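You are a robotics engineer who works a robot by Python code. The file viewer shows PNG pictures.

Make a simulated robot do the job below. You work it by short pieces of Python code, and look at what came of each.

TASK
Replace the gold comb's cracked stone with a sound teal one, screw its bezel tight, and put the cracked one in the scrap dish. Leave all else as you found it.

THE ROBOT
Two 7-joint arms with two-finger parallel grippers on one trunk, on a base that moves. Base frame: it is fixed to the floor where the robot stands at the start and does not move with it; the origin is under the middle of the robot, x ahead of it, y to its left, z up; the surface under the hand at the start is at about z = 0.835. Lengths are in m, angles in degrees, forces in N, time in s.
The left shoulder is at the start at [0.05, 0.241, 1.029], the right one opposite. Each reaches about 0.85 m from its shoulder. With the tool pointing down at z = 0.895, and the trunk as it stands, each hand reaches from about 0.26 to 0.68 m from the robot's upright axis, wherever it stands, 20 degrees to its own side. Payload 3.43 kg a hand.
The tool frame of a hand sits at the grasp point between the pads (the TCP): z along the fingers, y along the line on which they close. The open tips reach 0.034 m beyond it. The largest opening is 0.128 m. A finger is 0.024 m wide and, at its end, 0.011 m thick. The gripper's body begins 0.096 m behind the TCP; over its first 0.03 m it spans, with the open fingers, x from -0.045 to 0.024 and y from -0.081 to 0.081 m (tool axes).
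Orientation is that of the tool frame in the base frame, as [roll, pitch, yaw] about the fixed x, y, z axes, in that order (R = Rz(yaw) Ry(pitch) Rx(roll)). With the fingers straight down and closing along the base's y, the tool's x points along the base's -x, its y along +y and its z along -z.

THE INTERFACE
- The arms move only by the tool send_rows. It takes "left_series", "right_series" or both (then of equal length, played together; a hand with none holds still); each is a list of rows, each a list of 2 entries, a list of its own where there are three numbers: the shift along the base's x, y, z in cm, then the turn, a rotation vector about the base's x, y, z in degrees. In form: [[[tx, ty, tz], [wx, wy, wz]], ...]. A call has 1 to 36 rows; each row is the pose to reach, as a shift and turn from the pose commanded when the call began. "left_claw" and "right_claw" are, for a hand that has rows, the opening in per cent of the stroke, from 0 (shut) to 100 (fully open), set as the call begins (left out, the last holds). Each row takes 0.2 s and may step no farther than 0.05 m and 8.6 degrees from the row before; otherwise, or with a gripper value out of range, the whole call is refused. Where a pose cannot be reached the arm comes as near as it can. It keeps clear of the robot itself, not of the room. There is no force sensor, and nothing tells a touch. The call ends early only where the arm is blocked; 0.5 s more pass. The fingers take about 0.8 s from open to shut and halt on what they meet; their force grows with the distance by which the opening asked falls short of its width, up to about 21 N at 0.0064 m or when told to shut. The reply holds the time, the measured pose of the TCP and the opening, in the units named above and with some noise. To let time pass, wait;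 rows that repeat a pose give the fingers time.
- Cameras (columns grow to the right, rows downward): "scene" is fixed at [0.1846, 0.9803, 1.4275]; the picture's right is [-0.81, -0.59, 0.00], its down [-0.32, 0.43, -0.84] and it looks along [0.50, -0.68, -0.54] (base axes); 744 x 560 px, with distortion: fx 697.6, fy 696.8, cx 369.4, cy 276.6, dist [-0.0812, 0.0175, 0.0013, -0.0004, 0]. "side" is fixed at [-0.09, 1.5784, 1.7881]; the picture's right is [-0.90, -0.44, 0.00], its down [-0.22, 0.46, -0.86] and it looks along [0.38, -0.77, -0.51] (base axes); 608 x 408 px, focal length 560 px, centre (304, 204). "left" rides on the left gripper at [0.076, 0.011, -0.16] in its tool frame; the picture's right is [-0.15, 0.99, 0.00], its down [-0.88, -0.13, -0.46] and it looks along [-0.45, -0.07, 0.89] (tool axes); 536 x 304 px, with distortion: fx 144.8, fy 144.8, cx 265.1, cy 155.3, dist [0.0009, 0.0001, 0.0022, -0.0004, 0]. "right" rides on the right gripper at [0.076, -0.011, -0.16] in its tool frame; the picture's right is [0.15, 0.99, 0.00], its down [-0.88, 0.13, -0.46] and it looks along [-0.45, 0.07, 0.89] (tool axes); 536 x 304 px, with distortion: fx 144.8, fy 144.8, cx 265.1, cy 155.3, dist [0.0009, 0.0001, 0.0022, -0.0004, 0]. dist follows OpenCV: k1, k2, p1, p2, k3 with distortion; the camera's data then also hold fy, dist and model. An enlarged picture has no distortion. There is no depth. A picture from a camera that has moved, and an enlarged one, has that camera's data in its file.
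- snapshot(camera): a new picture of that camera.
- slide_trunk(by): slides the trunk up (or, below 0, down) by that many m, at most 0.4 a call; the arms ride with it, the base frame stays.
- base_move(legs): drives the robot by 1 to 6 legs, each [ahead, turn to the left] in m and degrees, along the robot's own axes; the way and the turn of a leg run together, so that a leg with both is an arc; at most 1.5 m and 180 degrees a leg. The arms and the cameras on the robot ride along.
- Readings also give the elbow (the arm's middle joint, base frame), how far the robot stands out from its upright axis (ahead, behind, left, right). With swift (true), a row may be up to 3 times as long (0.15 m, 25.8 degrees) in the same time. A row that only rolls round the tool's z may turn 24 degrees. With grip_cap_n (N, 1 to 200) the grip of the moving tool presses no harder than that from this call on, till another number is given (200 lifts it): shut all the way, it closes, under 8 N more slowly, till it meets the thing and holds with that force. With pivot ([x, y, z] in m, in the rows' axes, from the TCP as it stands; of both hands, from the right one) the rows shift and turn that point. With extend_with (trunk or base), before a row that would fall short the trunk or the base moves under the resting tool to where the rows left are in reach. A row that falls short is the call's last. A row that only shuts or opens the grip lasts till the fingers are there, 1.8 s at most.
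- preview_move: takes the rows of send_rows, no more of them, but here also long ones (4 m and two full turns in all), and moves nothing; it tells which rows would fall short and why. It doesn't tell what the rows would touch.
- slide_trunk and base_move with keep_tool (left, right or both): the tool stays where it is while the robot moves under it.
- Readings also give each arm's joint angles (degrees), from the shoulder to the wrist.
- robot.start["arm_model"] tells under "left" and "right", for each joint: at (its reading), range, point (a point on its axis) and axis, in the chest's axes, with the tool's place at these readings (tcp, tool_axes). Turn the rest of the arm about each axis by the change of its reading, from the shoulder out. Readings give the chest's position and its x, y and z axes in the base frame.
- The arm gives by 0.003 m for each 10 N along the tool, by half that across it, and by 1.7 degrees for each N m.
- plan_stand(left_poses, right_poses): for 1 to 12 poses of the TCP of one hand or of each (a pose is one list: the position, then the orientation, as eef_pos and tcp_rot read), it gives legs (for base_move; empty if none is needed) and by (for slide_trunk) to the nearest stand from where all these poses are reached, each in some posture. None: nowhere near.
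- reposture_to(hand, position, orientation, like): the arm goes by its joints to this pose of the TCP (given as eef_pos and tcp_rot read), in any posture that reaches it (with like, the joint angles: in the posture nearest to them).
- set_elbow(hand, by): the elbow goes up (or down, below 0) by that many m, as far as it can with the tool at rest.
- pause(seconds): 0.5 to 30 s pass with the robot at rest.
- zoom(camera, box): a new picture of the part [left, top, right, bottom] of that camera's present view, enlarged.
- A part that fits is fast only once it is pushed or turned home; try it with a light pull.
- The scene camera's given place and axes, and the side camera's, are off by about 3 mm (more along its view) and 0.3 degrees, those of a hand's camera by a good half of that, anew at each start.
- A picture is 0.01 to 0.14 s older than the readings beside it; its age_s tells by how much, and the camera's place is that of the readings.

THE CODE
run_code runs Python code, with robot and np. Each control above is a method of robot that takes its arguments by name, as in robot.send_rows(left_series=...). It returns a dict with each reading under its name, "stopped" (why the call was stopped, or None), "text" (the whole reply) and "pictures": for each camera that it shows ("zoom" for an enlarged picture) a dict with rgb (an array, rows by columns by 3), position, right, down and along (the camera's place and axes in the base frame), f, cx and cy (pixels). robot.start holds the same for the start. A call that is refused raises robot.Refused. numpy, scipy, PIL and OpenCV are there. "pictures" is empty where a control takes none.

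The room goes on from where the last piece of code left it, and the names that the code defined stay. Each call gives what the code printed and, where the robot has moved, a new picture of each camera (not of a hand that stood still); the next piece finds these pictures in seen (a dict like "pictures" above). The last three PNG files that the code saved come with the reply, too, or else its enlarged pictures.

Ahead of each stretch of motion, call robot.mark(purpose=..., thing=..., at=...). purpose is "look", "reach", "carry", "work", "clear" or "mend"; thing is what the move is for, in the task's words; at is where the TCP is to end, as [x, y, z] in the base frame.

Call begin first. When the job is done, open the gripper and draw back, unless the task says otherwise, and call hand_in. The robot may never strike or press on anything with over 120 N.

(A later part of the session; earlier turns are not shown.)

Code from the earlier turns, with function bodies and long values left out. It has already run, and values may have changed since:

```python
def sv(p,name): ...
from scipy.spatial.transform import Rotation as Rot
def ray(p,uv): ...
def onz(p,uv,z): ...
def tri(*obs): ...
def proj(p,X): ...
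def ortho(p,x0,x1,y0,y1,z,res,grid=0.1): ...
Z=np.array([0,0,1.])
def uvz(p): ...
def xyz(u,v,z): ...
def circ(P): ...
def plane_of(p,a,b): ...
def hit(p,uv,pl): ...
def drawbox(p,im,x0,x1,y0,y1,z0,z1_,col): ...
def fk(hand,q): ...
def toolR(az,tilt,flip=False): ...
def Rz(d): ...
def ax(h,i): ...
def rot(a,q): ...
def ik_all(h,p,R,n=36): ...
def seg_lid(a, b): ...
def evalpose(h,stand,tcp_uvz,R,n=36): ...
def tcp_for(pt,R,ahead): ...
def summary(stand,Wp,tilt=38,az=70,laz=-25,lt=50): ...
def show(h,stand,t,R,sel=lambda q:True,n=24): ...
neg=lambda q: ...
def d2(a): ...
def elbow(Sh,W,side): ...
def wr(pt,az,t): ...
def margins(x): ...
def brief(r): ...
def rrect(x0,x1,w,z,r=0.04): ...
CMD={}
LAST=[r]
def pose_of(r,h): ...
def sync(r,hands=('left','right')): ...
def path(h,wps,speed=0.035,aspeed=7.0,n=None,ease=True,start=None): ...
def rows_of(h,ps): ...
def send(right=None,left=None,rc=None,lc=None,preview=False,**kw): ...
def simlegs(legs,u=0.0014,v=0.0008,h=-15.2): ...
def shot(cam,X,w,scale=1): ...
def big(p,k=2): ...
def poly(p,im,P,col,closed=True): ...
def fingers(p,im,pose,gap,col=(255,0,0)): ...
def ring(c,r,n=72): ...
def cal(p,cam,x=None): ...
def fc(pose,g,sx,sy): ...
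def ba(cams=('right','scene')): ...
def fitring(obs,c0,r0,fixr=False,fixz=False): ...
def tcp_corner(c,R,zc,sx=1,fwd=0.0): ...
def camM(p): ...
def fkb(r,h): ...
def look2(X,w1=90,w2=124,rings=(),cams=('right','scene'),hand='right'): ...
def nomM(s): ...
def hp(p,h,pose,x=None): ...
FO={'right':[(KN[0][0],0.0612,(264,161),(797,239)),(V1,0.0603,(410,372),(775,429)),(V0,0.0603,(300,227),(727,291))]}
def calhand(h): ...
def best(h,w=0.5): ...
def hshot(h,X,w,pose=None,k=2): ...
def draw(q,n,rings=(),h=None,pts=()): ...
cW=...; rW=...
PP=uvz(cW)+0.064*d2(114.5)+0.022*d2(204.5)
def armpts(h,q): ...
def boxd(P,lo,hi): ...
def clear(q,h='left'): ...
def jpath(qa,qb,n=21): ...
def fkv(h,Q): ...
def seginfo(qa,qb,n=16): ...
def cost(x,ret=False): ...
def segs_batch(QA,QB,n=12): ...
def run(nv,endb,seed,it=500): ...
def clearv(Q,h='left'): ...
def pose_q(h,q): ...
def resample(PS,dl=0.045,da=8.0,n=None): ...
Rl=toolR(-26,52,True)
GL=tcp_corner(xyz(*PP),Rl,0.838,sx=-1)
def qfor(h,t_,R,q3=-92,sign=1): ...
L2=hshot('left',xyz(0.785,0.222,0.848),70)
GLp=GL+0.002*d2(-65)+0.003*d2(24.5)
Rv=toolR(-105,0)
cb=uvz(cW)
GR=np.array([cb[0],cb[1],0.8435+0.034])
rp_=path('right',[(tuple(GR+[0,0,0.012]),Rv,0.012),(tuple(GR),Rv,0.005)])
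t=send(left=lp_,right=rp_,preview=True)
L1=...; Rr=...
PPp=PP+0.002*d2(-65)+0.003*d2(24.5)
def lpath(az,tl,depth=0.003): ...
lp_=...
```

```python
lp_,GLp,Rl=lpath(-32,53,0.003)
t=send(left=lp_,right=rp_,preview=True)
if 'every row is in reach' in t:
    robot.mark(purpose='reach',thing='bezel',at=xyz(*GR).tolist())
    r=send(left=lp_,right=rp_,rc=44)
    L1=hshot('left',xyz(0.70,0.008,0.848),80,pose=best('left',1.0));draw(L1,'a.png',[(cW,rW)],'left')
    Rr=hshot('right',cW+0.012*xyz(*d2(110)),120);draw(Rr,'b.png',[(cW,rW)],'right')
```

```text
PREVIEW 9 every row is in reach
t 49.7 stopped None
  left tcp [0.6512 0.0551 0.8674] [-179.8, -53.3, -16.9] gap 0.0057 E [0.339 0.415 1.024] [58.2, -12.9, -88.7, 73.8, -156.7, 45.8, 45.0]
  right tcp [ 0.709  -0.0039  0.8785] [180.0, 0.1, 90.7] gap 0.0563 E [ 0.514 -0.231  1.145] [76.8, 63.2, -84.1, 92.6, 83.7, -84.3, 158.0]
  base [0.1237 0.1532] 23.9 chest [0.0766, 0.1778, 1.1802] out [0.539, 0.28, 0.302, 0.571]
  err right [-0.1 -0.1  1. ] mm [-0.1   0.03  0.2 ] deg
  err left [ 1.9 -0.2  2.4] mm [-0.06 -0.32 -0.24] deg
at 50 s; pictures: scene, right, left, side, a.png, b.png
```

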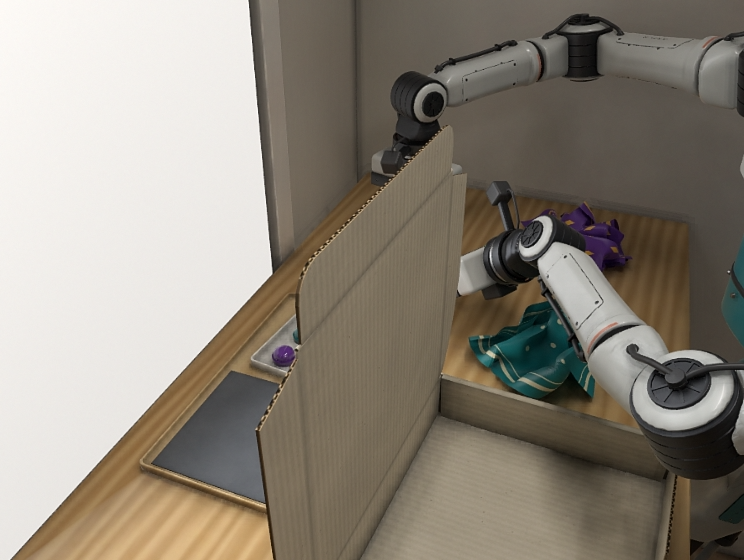

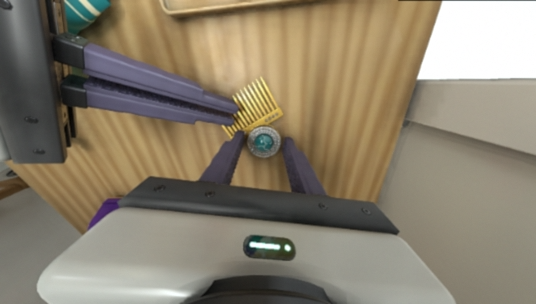

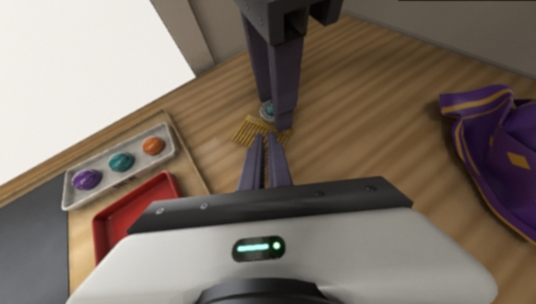

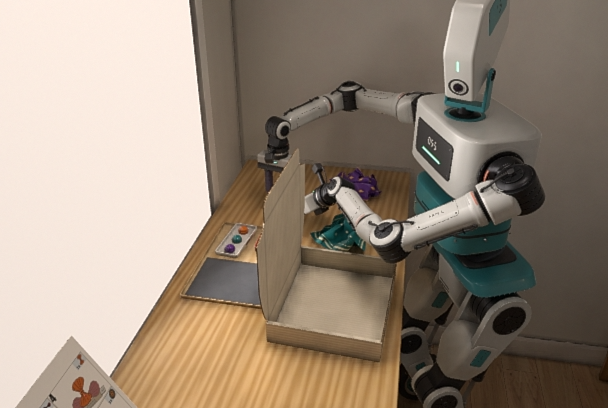

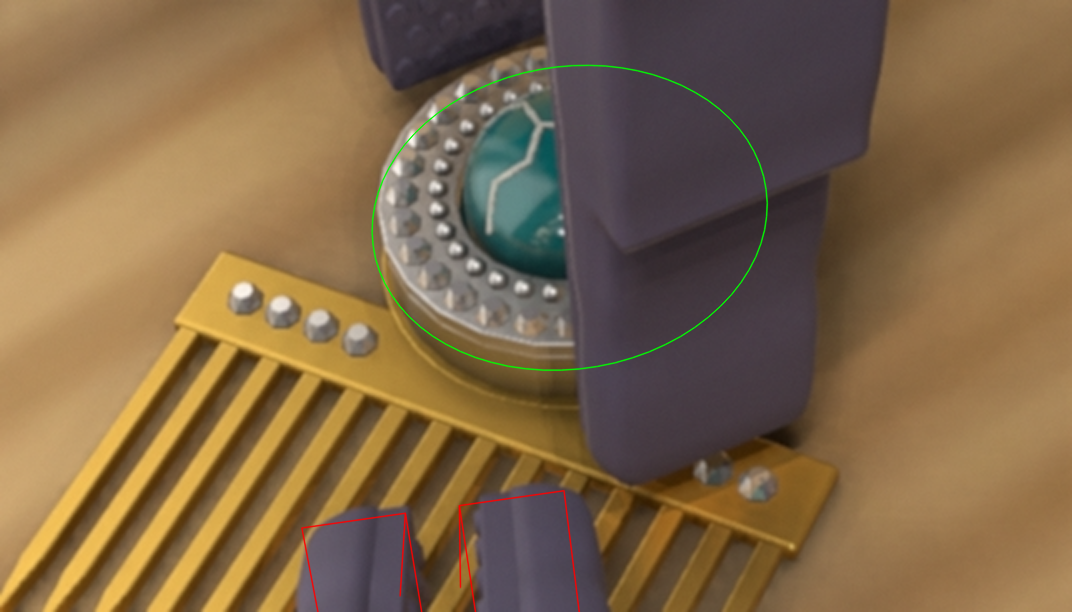

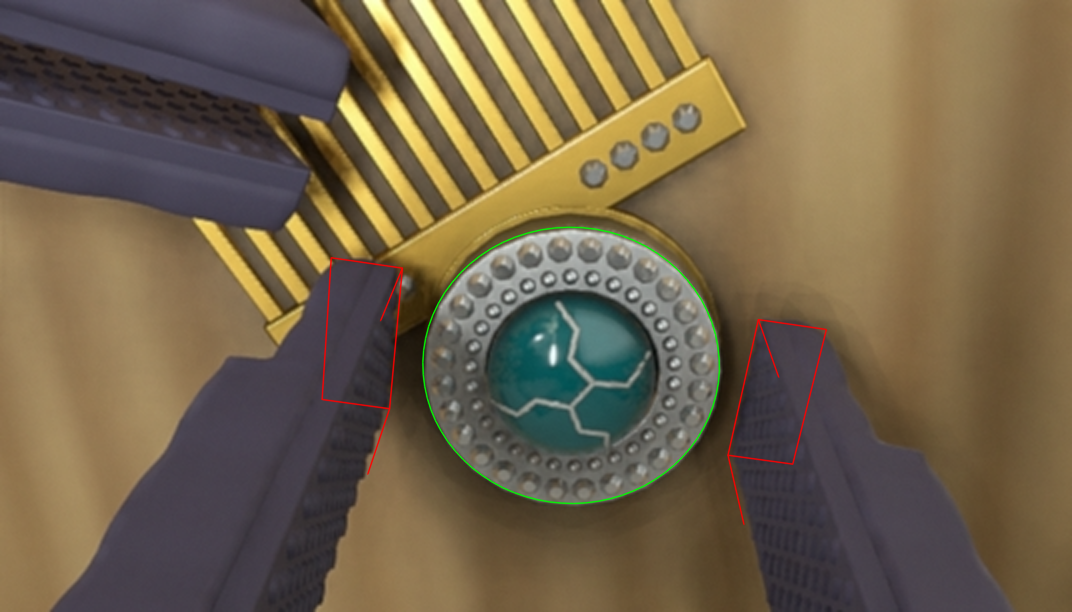

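```python
def roll(total,dz=0.0,step=8.0,ease=True,h='right'):
    p0,R0_=CMD[h];n=int(np.ceil(abs(total)/step+(1 if ease else 0)));w=np.ones(n)
    if ease and n>=3:w[0]=w[-1]=0.5
    s=np.cumsum(w)/w.sum()
    return [(p0+Z*dz*x,Rz(total*x)@R0_) for x in s]
for tot in (150,315):
    send(right=roll(tot,step=20),preview=True)
robot.mark(purpose='work',thing='bezel',at=CMD['right'][0].tolist())
p0=CMD['right'][0]
r=send(right=[(p0-0.0015*Z,Rv)])
r=send(right=[CMD['right']],rc=0)
Rg=hshot('right',cW,90);draw(Rg,'c.png',[(cW,rW)],'right');Lg=hshot('left',xyz(0.70,0.008,0.848),80,pose=L1['pose'])
r=send(right=roll(40,step=7))
ANG=40
R40=hshot('right',cW,90);draw(R40,'b.png',[(cW,rW)],'right')
L40=hshot('left',xyz(0.70,0.008,0.848),80,pose=L1['pose']);draw(L40,'a.png')
```

```text
PREVIEW 9 every row is in reach
PREVIEW 17 right hand would fall short: row 10, 11, 12, 13, 14, 15, 16, 17 (row 10: joint 6, 7 at its end (1 is at the shoulder); short by 0.001 m and 145.0 degrees; another posture of the arm reaches the last pose; with extend_with the robot looks for a place from which the rows are in reach)
t 50.4 stopped None
  left tcp [0.6511 0.0552 0.8674] [-180.0, -53.4, -16.7] gap 0.0057 E [0.339 0.415 1.024] [58.1, -12.9, -88.6, 73.9, -156.7, 45.8, 45.0]
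  right tcp [ 0.7095 -0.0038  0.8759] [179.9, 0.1, 90.7] gap 0.0563 E [ 0.514 -0.23   1.144] [76.7, 63.1, -84.2, 92.3, 83.7, -84.1, 158.0]
  base [0.1237 0.1532] 23.9 chest [0.0765, 0.1778, 1.1802] out [0.54, 0.28, 0.302, 0.57]
  err right [ 0.3 -0.  -0.1] mm [-0.12 -0.07  0.2 ] deg
t 51.5 stopped None
  left tcp [0.6511 0.0552 0.8674] [-180.0, -53.4, -16.7] gap 0.0057 E [0.339 0.415 1.024] [58.2, -12.9, -88.6, 73.9, -156.7, 45.8, 45.0]
  right tcp [ 0.709  -0.0036  0.876 ] [179.9, 0.1, 90.7] gap 0.0458 E [ 0.516 -0.231  1.145] [76.7, 63.2, -84.2, 92.5, 83.6, -84.1, 158.1]
  base [0.1237 0.1532] 23.9 chest [0.0766, 0.1778, 1.1802] out [0.54, 0.28, 0.302, 0.571]
  err right [-0.2  0.2 -0. ] mm [-0.12 -0.07  0.2 ] deg
t 53.2 stopped None
  left tcp [0.6509 0.0551 0.8675] [179.9, -53.4, -16.7] gap 0.0059 E [0.337 0.414 1.025] [58.2, -12.9, -88.6, 73.9, -156.6, 45.9, 44.9]
  right tcp [ 0.709  -0.0035  0.8761] [179.6, -0.3, 130.3] gap 0.0461 E [ 0.516 -0.231  1.147] [77.9, 63.4, -85.7, 92.4, 84.6, -83.3, 118.2]
  base [0.1237 0.1532] 23.9 chest [0.0765, 0.178, 1.1796] out [0.539, 0.28, 0.302, 0.57]
  err right [-0.1  0.3  0.1] mm [ 0.44 -0.24 -0.2 ] deg
at 53 s; pictures: scene, right, side, c.png, b.png, a.png
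```

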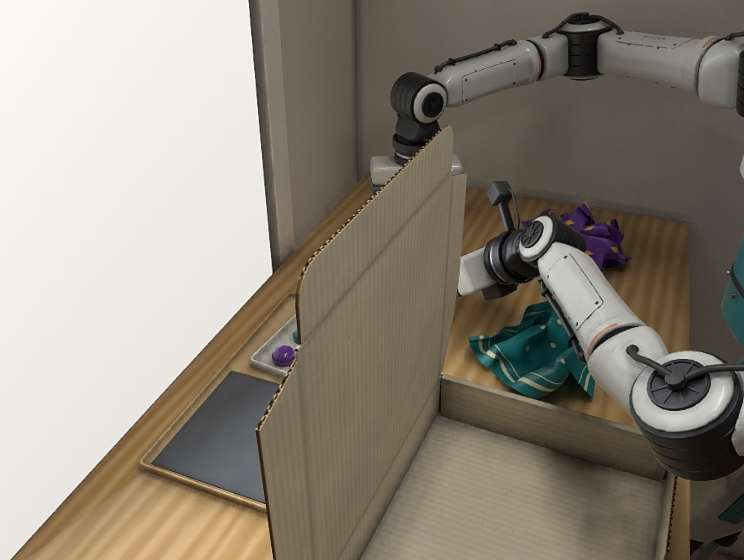

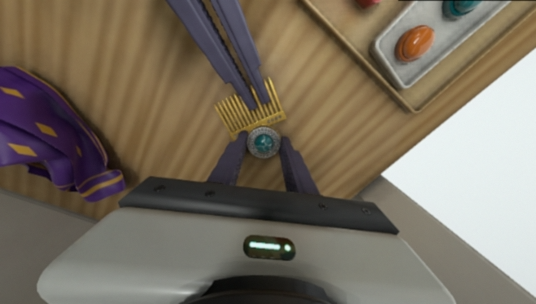

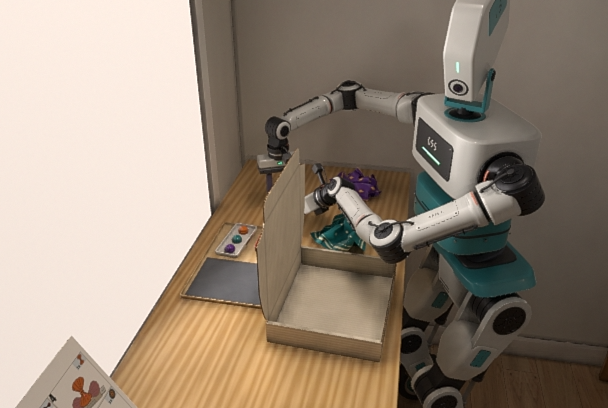

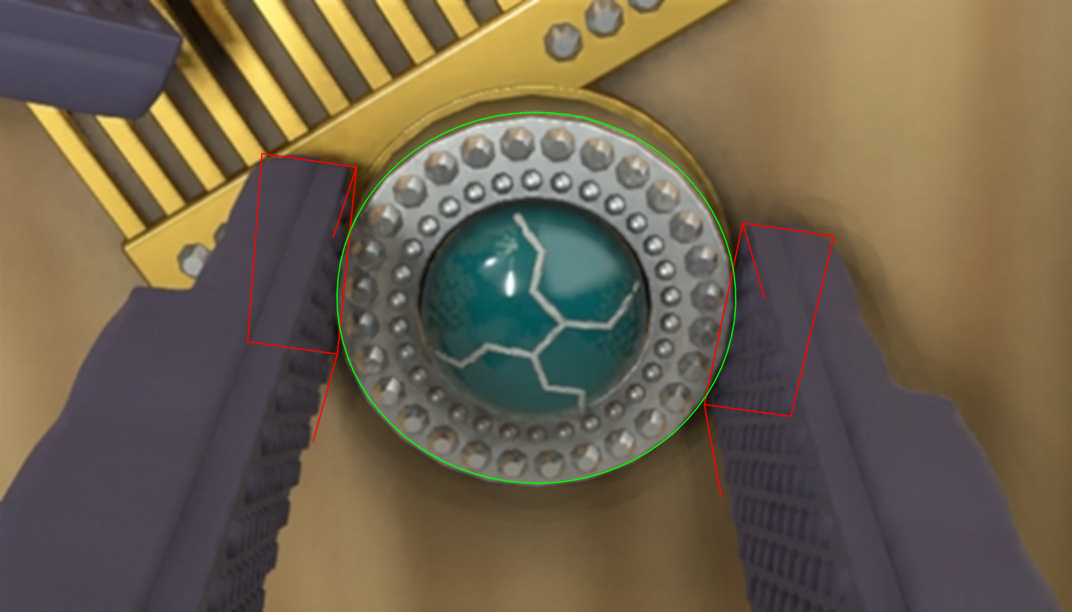

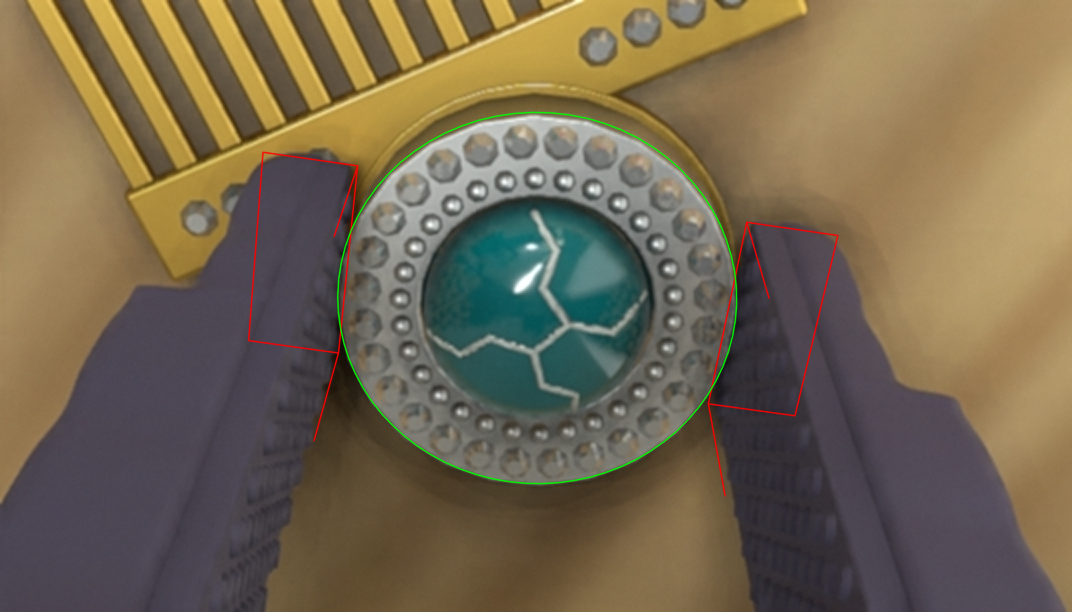

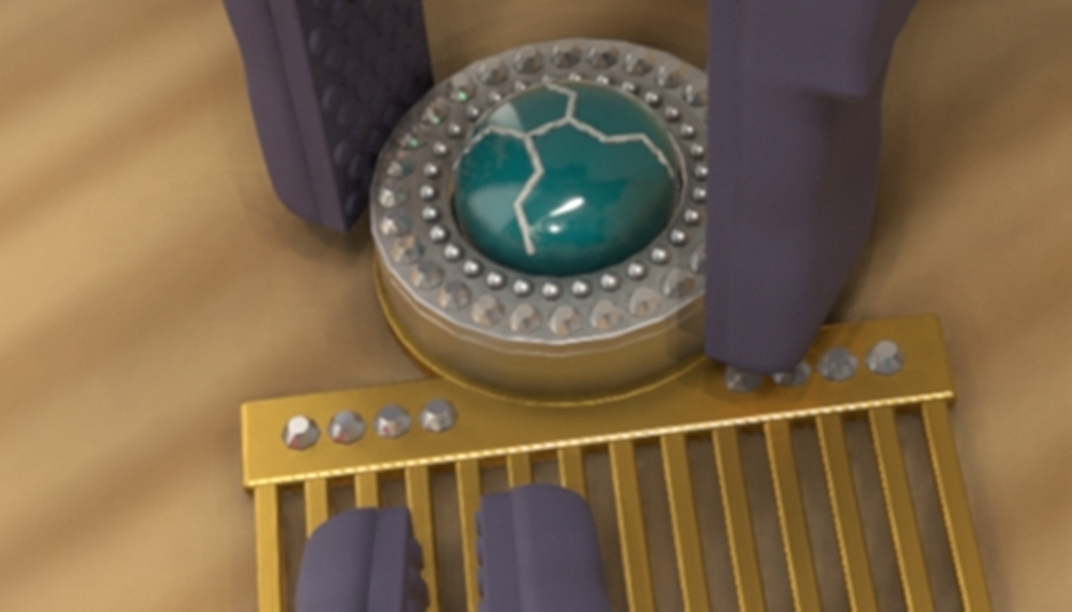

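```python
Rw=hshot('right',cW+0.03*xyz(*d2(146)),170);draw(Rw,'b.png',[(cW,rW)])
b1=uvz(onz(R40,(176,279),0.838));b2=uvz(onz(R40,(806,12),0.838));print(b1,b2,np.linalg.norm(b2-b1))
cdir=np.degrees(np.arctan2(*(b2-b1)[1::-1]))+90;print('teeth dir',cdir)
b1=uvz(onz(Rg,(124,246),0.838));b2=uvz(onz(Rg,(535,0),0.838));print('before',np.degrees(np.arctan2(*(b2-b1)[1::-1]))+90)
Lw=hshot('left',xyz(0.675,0.02,0.84),120,pose=L1['pose']);draw(Lw,'a.png')
```

```text
[ 0.6724 -0.0283  0.838 ] [0.717  0.0401 0.838 ] 0.0816935904974306
teeth dir 146.8458230326216
before 114.27252954835049
at 53 s; pictures: b.png, a.png
```

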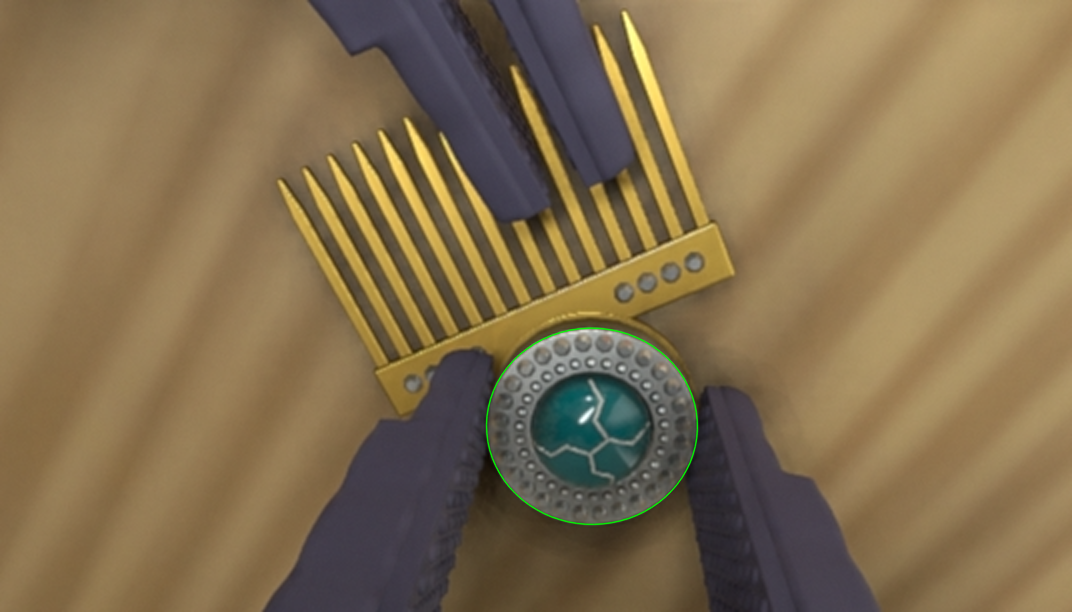

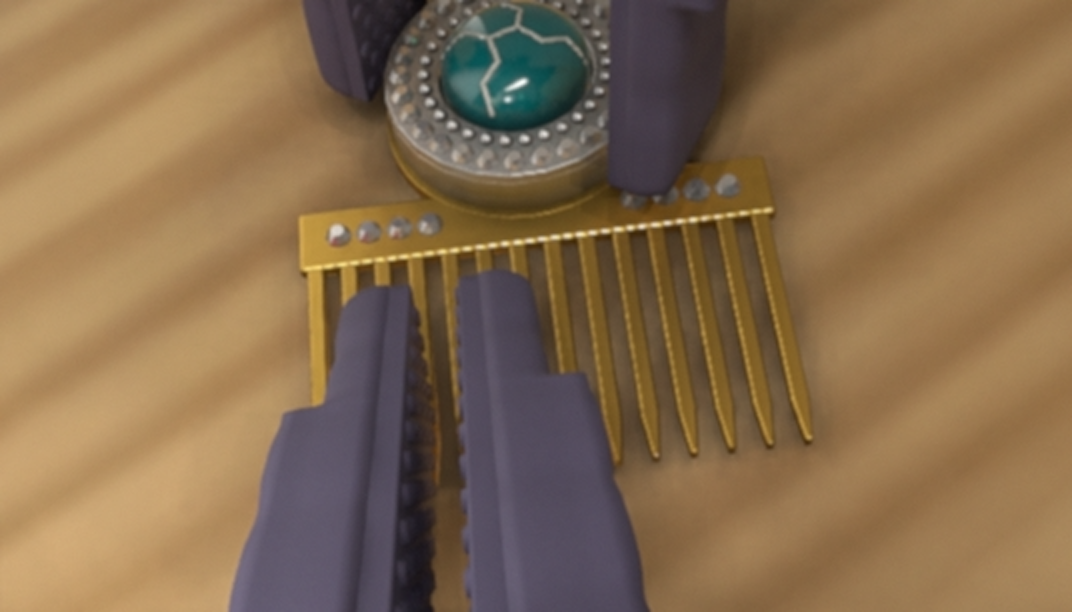

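```python
FO['left']=[(L40,0.0059,(406,508),(480,497))]
calhand('left')
Lp=best('left',1.0);Lw=hp(Lw,'left',Lp)
c_=[uvz(onz(Lw,t,0.8374)) for t in [(299,216),(764,155),(301,270),(774,209),(810,441)]];print(np.array(c_))
mid=(c_[2]+c_[3])/2;e=c_[3]-c_[2];ldir=np.degrees(np.arctan2(e[1],e[0]))-90+360;print('front edge mid',mid,'len',np.linalg.norm(e),'teeth dir',ldir,'vs right frame',uvz(cW)+0.030*d2(146.8))
print('tooth tip lateral',(c_[4]-mid)@d2(ldir+90),'along',(c_[4]-mid)@d2(ldir))
Rl=toolR(ldir-180,53,True);PG=mid+0.026*d2(ldir)
GL2=tcp_corner(xyz(*PG),Rl,0.8345,sx=-1);print(GL2,qfor('left',GL2,Rl).round(0))
p0=uvz(CMD['left'][0])
lp_=path('left',[(tuple(p0+[0,0,0.010]),CMD['left'][1],0.006),(tuple(GL2+[0,0,0.012]),Rl,0.006)])
dn=path('left',[(tuple(GL2-[0,0,0.003]),Rl,0.005)],start=lp_[-1])
t=send(left=lp_+dn,preview=True)
```

```text
left [-1.0502  0.586   0.1179 -0.323  -0.5225 -0.04    0.9472] [-0.6  0.3  0.1 -0.1 -0.2 -0.   0.3  0.  -0.1 -0.1  0.1]
[[ 0.7205  0.0399  0.8374]
 [ 0.6743 -0.0303  0.8374]
 [ 0.7104  0.0465  0.8374]
 [ 0.6646 -0.0234  0.8374]
 [ 0.6281  0.0038  0.8374]]
front edge mid [0.6875 0.0115 0.8374] len 0.08349737706086599 teeth dir 146.74562692131002 vs right frame [0.6841 0.0126 0.8475]
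tooth tip lateral 0.03902014279550553 along 0.045432099496396545
[0.6491 0.0367 0.8645] [  61.  -16.  -92.   71. -155.   44.   48.]
PREVIEW 12 left hand would fall short: row 10, 11, 12 (row 10: the arm would meet the robot's body; short by 0.005 m and 0.0 degrees; the last pose is in reach with the trunk moved by -0.05 m; with extend_with the robot looks for a place from which the rows are in reach)
at 53 s; pictures: scene, side
```

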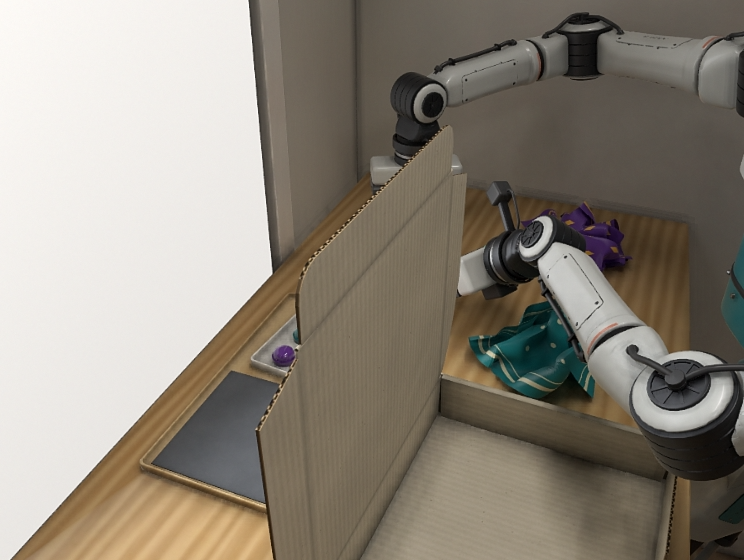

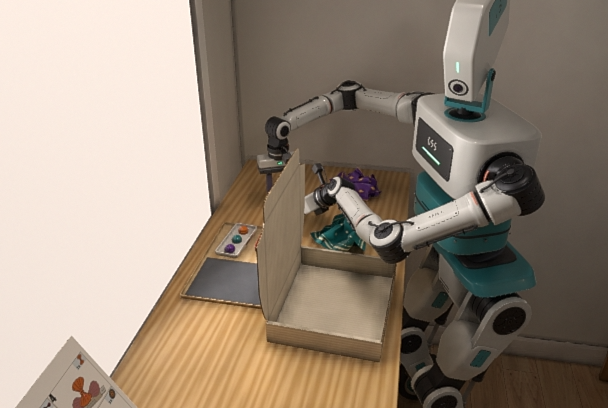

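```python
sh=np.array([-0.003,0.016,0])
GL3=GL2+sh;print(qfor('left',GL3,Rl).round(0))
p0=uvz(CMD['left'][0])
lp_=path('left',[(tuple(p0+[0,0,0.009]),CMD['left'][1],0.005),(tuple(GL3+[0,0,0.013]),Rl,0.006)],ease=False)
lp_=lp_+[lp_[-1]]*3
pr,Rr_=CMD['right'];rp_=[(pr,Rr_)]*2+[(pr+xyz(*sh)*s,Rr_) for s in (0.15,0.5,0.85,1)]
dn=path('left',[(tuple(GL3-[0,0,0.003]),Rl,0.005)],start=lp_[-1])
t=send(left=lp_+dn,right=rp_,preview=True)
if 'every row is in reach' in t:
    robot.mark(purpose='mend',thing='gold comb',at=xyz(*GL3).tolist())
    r=send(left=lp_[:2])
    r=send(left=lp_[2:],right=rp_[2:],lc=72)
    cW=cW+xyz(*sh)
    Lw=hshot('left',xyz(*(PG+sh)),130);draw(Lw,'a.png',h='left')
    Rw=hshot('right',cW+0.03*xyz(*d2(146)),190);Rw['other']=1;draw(Rw,'b.png',[(cW,rW)],'left')
```

```text
[  62.  -13.  -93.   74. -155.   44.   49.]
PREVIEW 12 every row is in reach
t 54.0 stopped None
  left tcp [0.6495 0.0565 0.8732] [-180.0, -52.9, -16.6] gap 0.0058 E [0.339 0.417 1.025] [59.0, -12.8, -88.1, 74.8, -155.5, 47.2, 44.6]
  right tcp [ 0.7097 -0.0048  0.8765] [179.8, -0.3, 130.3] gap 0.0458 E [ 0.513 -0.23   1.148] [78.0, 63.5, -85.7, 92.4, 84.6, -83.4, 118.1]
  base [0.1237 0.1532] 23.9 chest [0.0769, 0.1778, 1.1796] out [0.539, 0.28, 0.302, 0.571]
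  err left [ 0.2  1.2 -0.8] mm [ 0.05  0.08 -0.1 ] deg
t 55.4 stopped None
  left tcp [0.6475 0.0536 0.878 ] [-180.0, -53.0, -18.0] gap 0.0924 E [0.343 0.419 1.026] [59.4, -12.5, -88.2, 75.5, -154.4, 46.8, 43.5]
  right tcp [0.7071 0.0117 0.8758] [179.8, -0.3, 130.3] gap 0.0458 E [ 0.52  -0.223  1.148] [77.9, 61.5, -85.5, 92.7, 84.1, -83.8, 120.4]
  base [0.1237 0.1532] 23.9 chest [0.0769, 0.1779, 1.1796] out [0.543, 0.28, 0.302, 0.566]
  err right [ 0.9 -0.5 -0.2] mm [ 0.36 -0.06 -0.2 ] deg
  err left [1.4 0.9 0.5] mm [ 0.   -0.   -0.25] deg
at 55 s; pictures: scene, right, left, side, a.png, b.png
```

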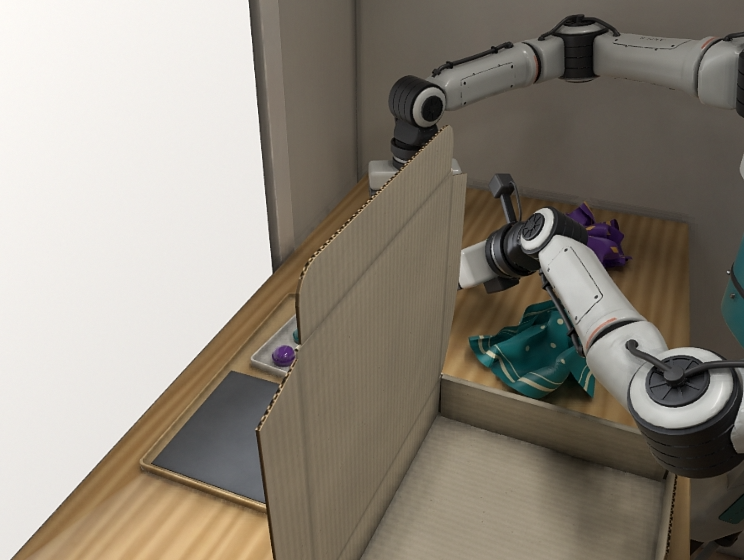

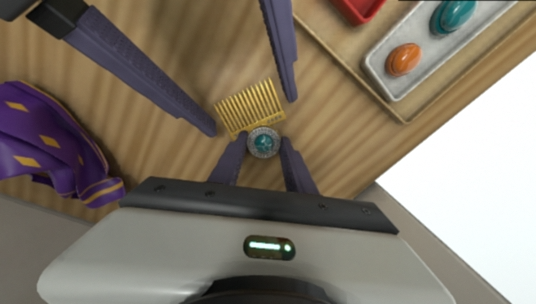

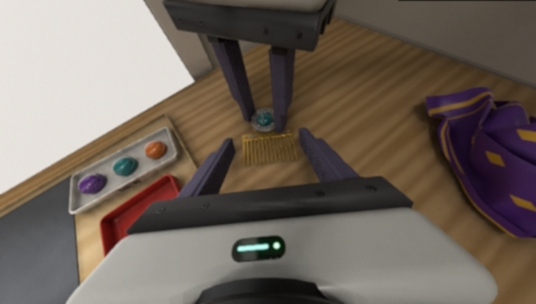

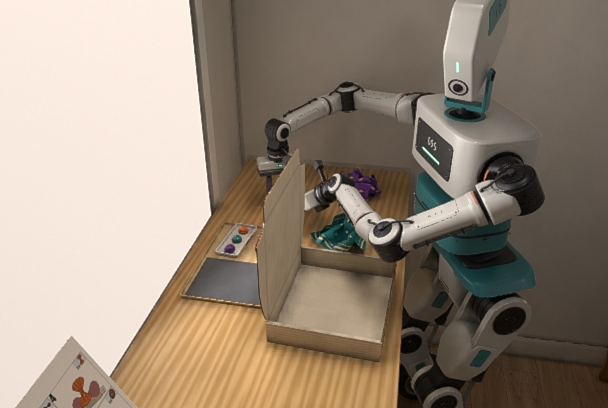

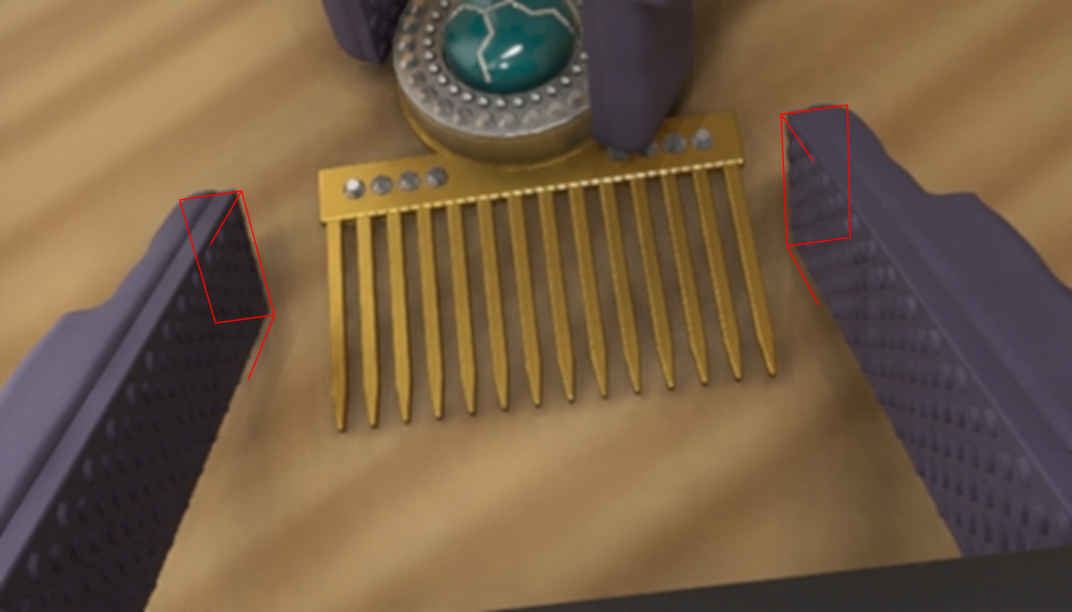

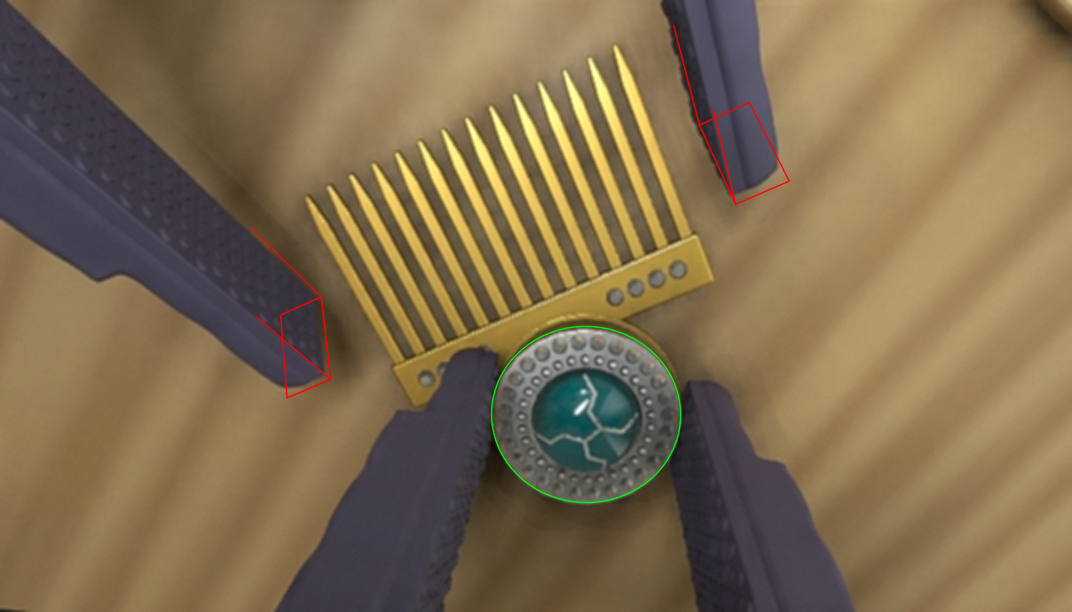

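```python
c_=[uvz(onz(Lw,t,0.8374)) for t in [(321,221),(744,161)]];mid=(c_[0]+c_[1])/2;e=c_[1]-c_[0]
tp=uvz(Lw['pose'][0]+Lw['pose'][1]@np.array([-0.012,0,0.034]))
lat=(mid-tp)@d2(ldir+90);print('len',np.linalg.norm(e),'dir',np.degrees(np.arctan2(e[1],e[0]))+270,'lateral off',lat,'along',(tp-mid)@d2(ldir),'corner z',tp[2])
GL4=GL3+lat*d2(ldir+90)
dn=path('left',[(tuple(GL4+[0,0,0.003]),Rl,0.005),(tuple(GL4-[0,0,0.0015]),Rl,0.002)])
robot.mark(purpose='reach',thing='gold comb',at=xyz(*GL4).tolist())
r=send(left=dn)
Lw=hshot('left',xyz(*(PG+sh)),130,pose=best('left',1.0));draw(Lw,'a.png',h='left')
Rw=hshot('right',cW+0.045*xyz(*d2(146)),150);Rw['other']=1;draw(Rw,'b.png',[(cW,rW)],'left')
```

```text
len 0.08350147220890387 dir 146.75823478327501 lateral off 0.002018177793690523 along 0.025218813002952003 corner z 0.8477273315461314
t 56.9 stopped None
  left tcp [0.6461 0.0507 0.8657] [180.0, -53.1, -17.9] gap 0.0921 E [0.335 0.414 1.02 ] [57.9, -12.7, -88.8, 74.2, -155.9, 45.3, 43.8]
  right tcp [0.7071 0.0117 0.8758] [179.8, -0.3, 130.3] gap 0.0458 E [ 0.52  -0.223  1.148] [77.9, 61.5, -85.5, 92.7, 84.1, -83.8, 120.3]
  base [0.1237 0.1532] 23.9 chest [0.0766, 0.1779, 1.1797] out [0.543, 0.28, 0.302, 0.566]
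  err left [ 1.2 -0.4  2.7] mm [-0.05 -0.08 -0.15] deg
at 57 s; pictures: scene, left, side, a.png, b.png
```

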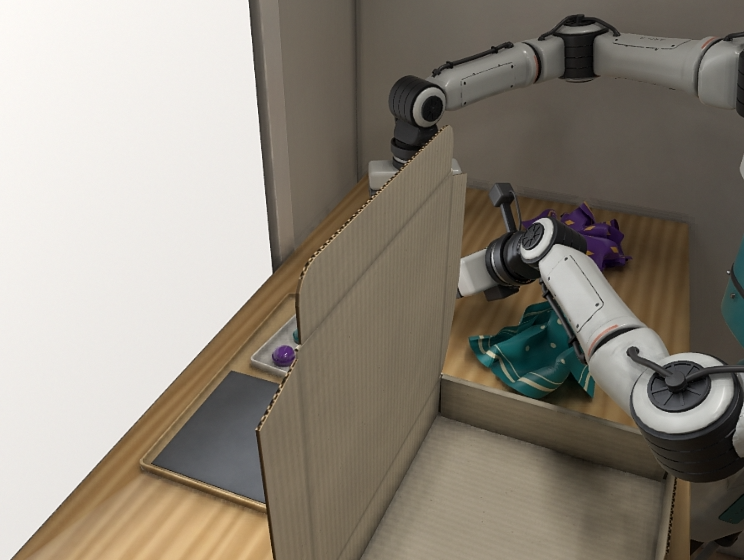

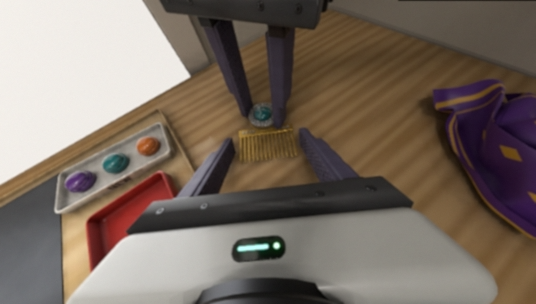

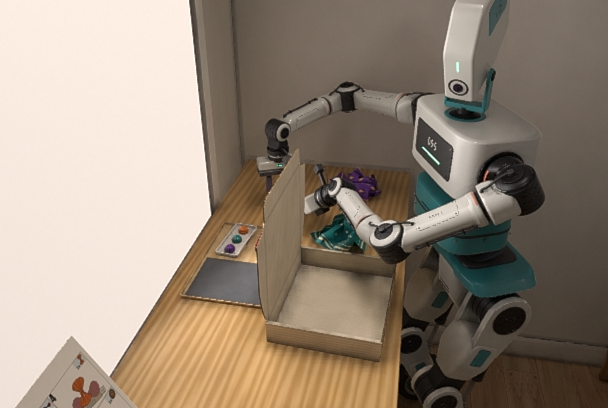

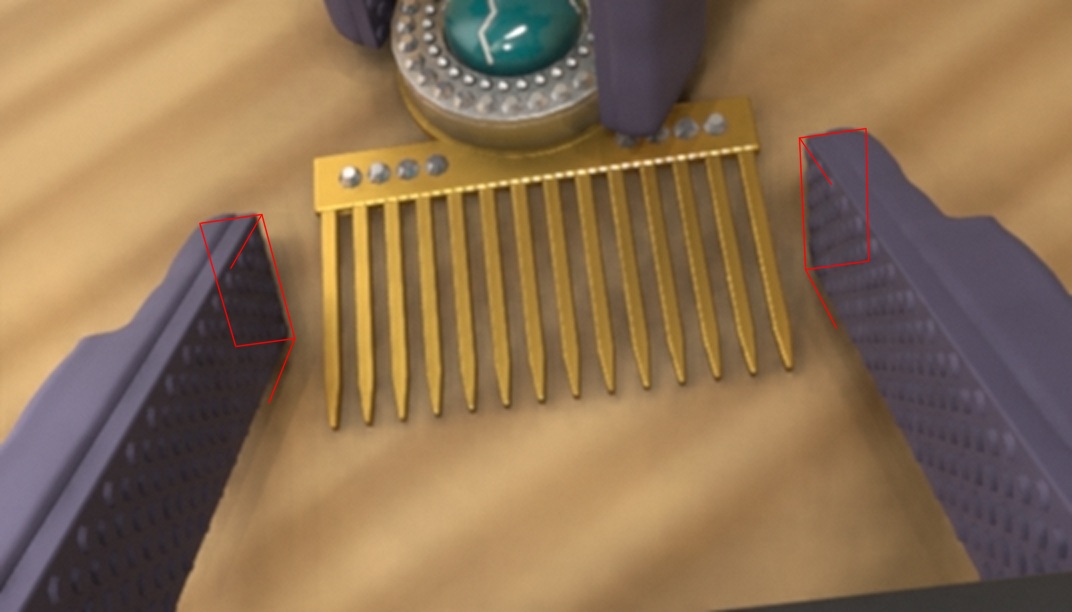

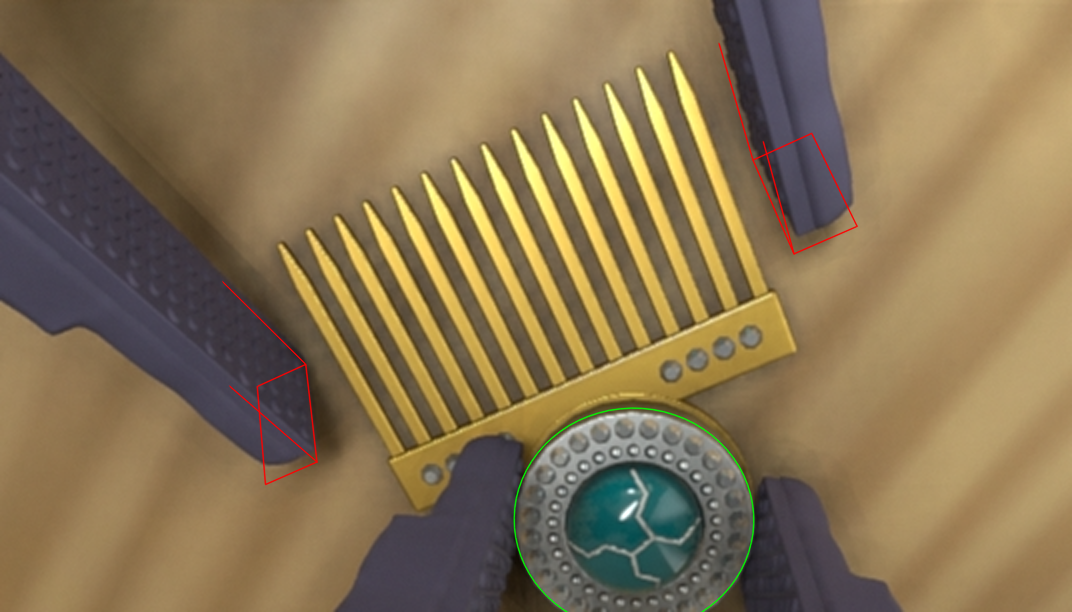

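```python
pl,_=CMD['left']
r=send(left=[(pl+0.0008*Z,Rl)],lc=0)
LPOSE=best('left',1.0)
def lview(n='a.png',w=80): 
    q=hshot('left',cW+0.008*xyz(*d2(147))-0.003*Z,w,pose=LPOSE);draw(q,n);return q
La=lview('c.png')
def turn(total,dz=0.0,step=8.0,ease=True,**kw):
    n=int(np.ceil(abs(total)/step+(1 if ease else 0)));w=np.ones(n)
    if ease and n>=3:w[0]=w[-1]=0.5
    s=np.cumsum(w)/w.sum();p0,R0_=CMD['right']
    rows=[[[0,0,float(dz*100*x)],[0,0,float(total*x)]] for x in s]
    if kw.pop('preview',False):
        t=robot.preview_move(right_series=rows)['text'];print('PREVIEW',n,t);return t
    r=robot.send_rows(right_series=rows,**kw);CMD['right']=(p0+dz*Z,Rz(total)@R0_);LAST[0]=r;brief(r)
    for h in ('right','left'):
        p,R=pose_of(r,h);print('  err',h,(uvz(p-CMD[h][0])*1000).round(1),'mm',uvz(Rot.from_matrix(R@CMD[h][1].T).as_rotvec(degrees=True)).round(2),'deg')
    if r['stopped']:print(r['text'])
    return r
t=turn(280,step=8,preview=True)
robot.mark(purpose='work',thing='bezel',at=CMD['right'][0].tolist())
r=turn(45,step=7.5)
Lb=lview();Rb=hshot('right',cW,90);draw(Rb,'b.png',[(cW,rW)],'right')
```

```text
t 58.1 stopped None
  left tcp [0.645  0.0516 0.8656] [-179.9, -53.2, -17.8] gap 0.0798 E [0.339 0.414 1.02 ] [57.8, -12.6, -88.7, 74.5, -156.4, 45.5, 44.1]
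  right tcp [0.7071 0.0115 0.8758] [180.0, -0.2, 130.3] gap 0.0458 E [ 0.52  -0.223  1.148] [77.9, 61.5, -85.5, 92.7, 84.1, -83.8, 120.3]
  base [0.1237 0.1532] 23.9 chest [0.0768, 0.1778, 1.1796] out [0.543, 0.28, 0.302, 0.566]
  err left [-0.   0.6  1.8] mm [-0.06 -0.2   0.03] deg
PREVIEW 36 every row is in reach
t 60.0 stopped None
  left tcp [0.6453 0.052  0.8655] [-179.9, -53.3, -17.5] gap 0.0798 E [0.339 0.414 1.02 ] [57.5, -12.7, -88.8, 74.2, -156.9, 45.5, 44.4]
  right tcp [0.7073 0.0117 0.8759] [179.9, -0.3, 175.6] gap 0.0458 E [ 0.522 -0.222  1.149] [78.2, 61.2, -86.3, 92.2, 84.4, -83.6, 74.9]
  base [0.1237 0.1532] 23.9 chest [0.0764, 0.1784, 1.1804] out [0.541, 0.28, 0.302, 0.565]
  err right [ 1.1 -0.5 -0.1] mm [0.2  0.25 0.1 ] deg
  err left [0.3 1.  1.7] mm [-0.11 -0.28  0.33] deg
at 60 s; pictures: scene, right, left, side, c.png, a.png, b.png
```

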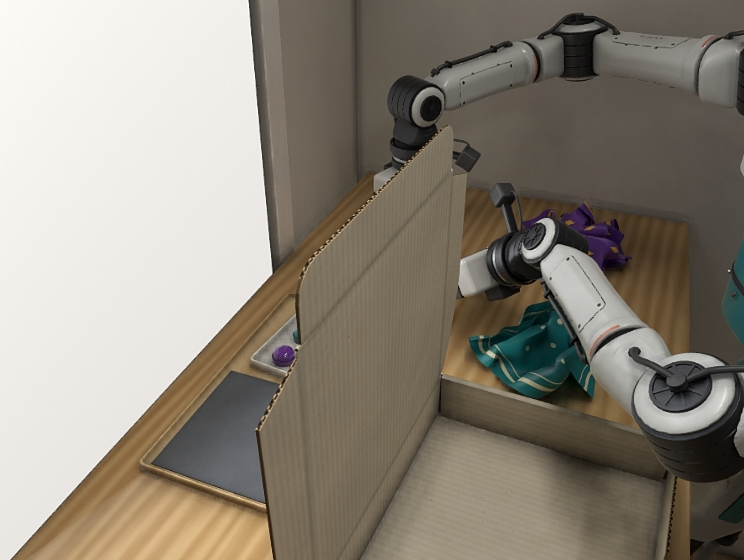

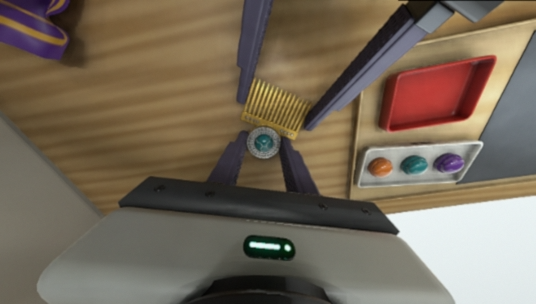

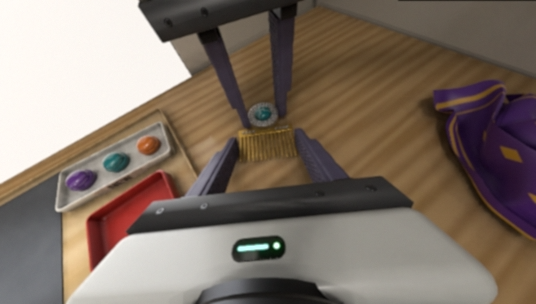

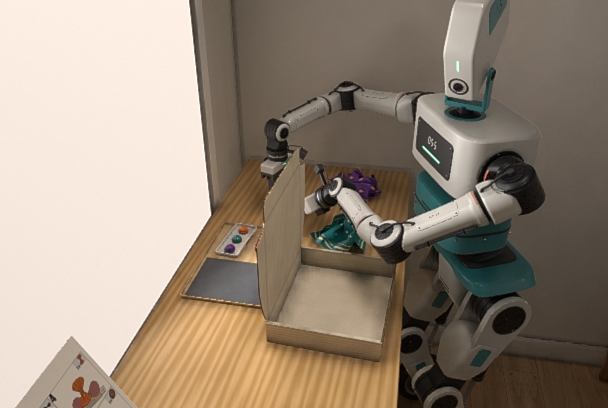

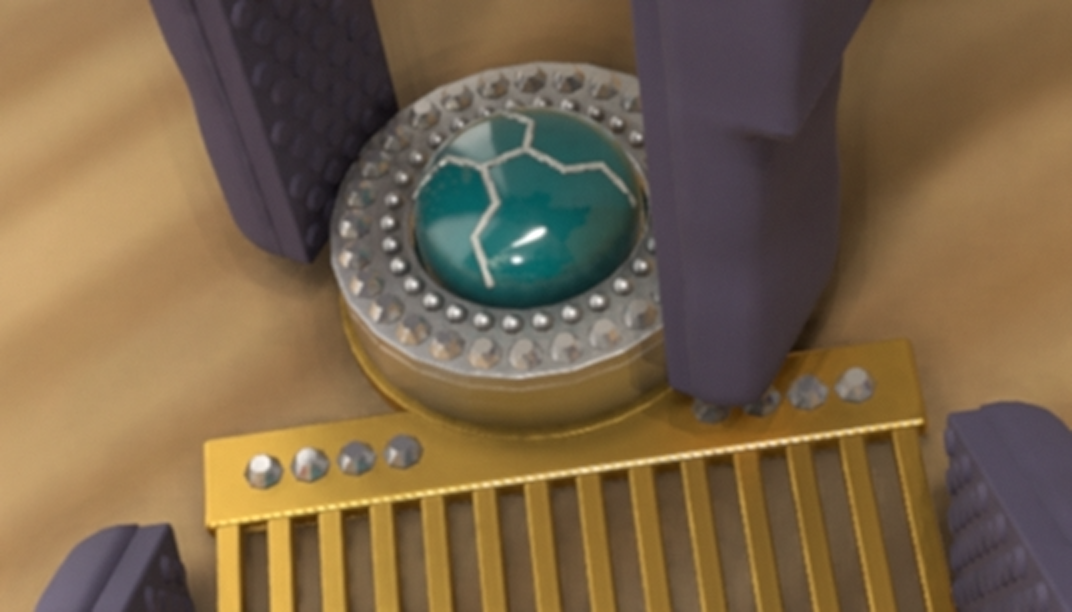

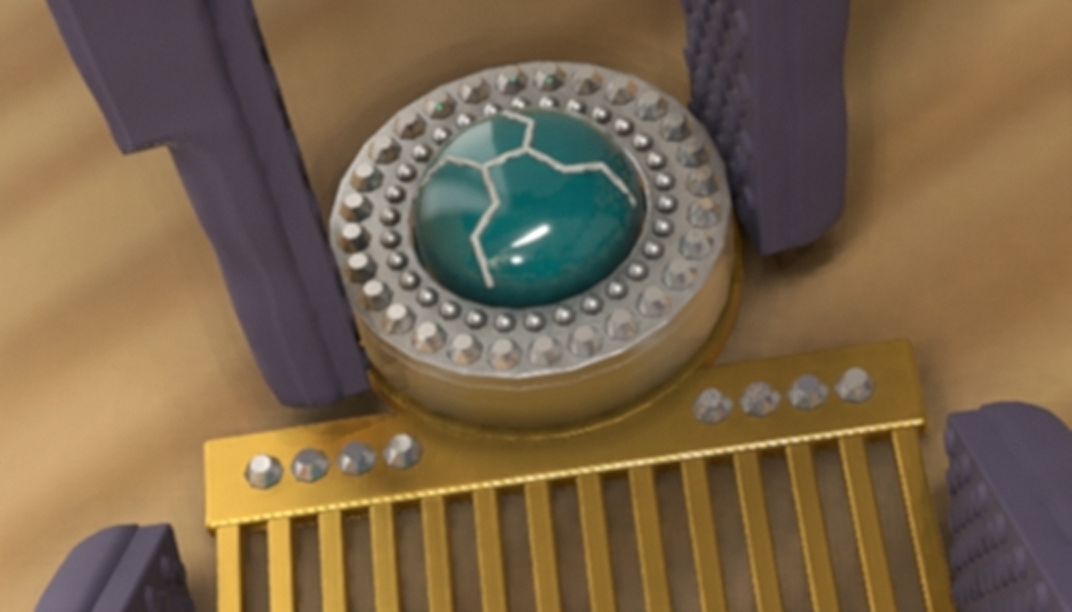

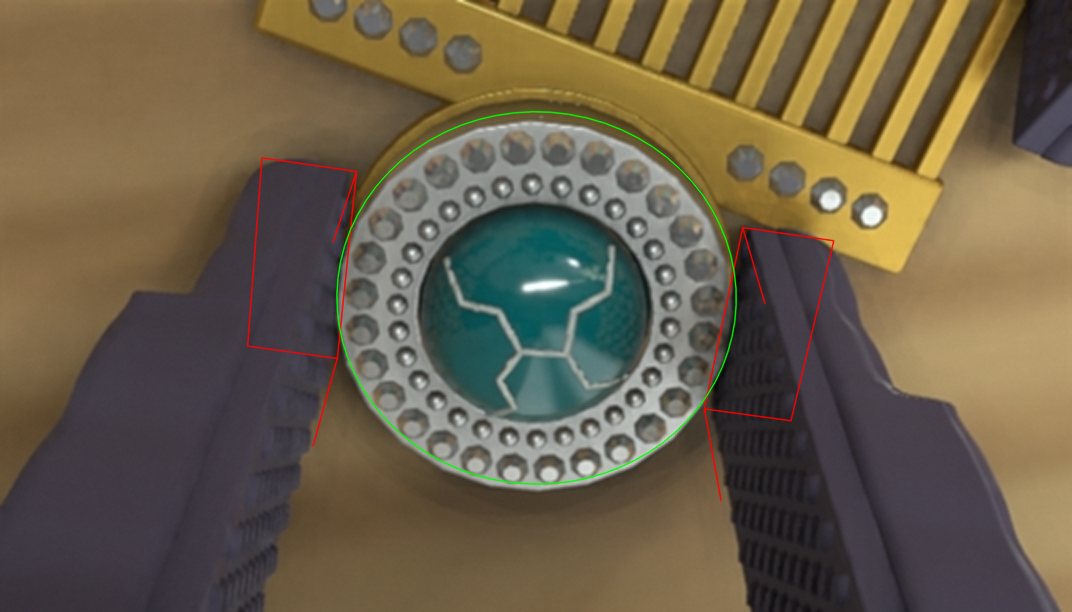

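```python
REL=52.5
r=turn(235,dz=0.0015,step=8.3);REL+=235
Lc=lview();Rc=hshot('right',cW,90);draw(Rc,'b.png',[(cW,rW)],'right')
```

```text
t 66.3 stopped None
  left tcp [0.6451 0.0518 0.8655] [-180.0, -53.1, -18.0] gap 0.0798 E [0.336 0.418 1.02 ] [57.7, -12.7, -88.8, 74.3, -156.4, 45.4, 44.0]
  right tcp [0.7067 0.012  0.877 ] [179.7, -0.1, 50.5] gap 0.0461 E [ 0.521 -0.223  1.154] [81.0, 61.2, -89.8, 92.5, 85.0, -82.5, -159.4]
  base [0.1237 0.1532] 23.9 chest [0.0765, 0.1786, 1.1799] out [0.576, 0.28, 0.302, 0.564]
  err right [ 0.5 -0.2 -0.5] mm [-0.19 -0.25 -0.  ] deg
  err left [0.1 0.7 1.7] mm [-0.06 -0.08 -0.25] deg
at 66 s; pictures: scene, right, side, a.png, b.png
```

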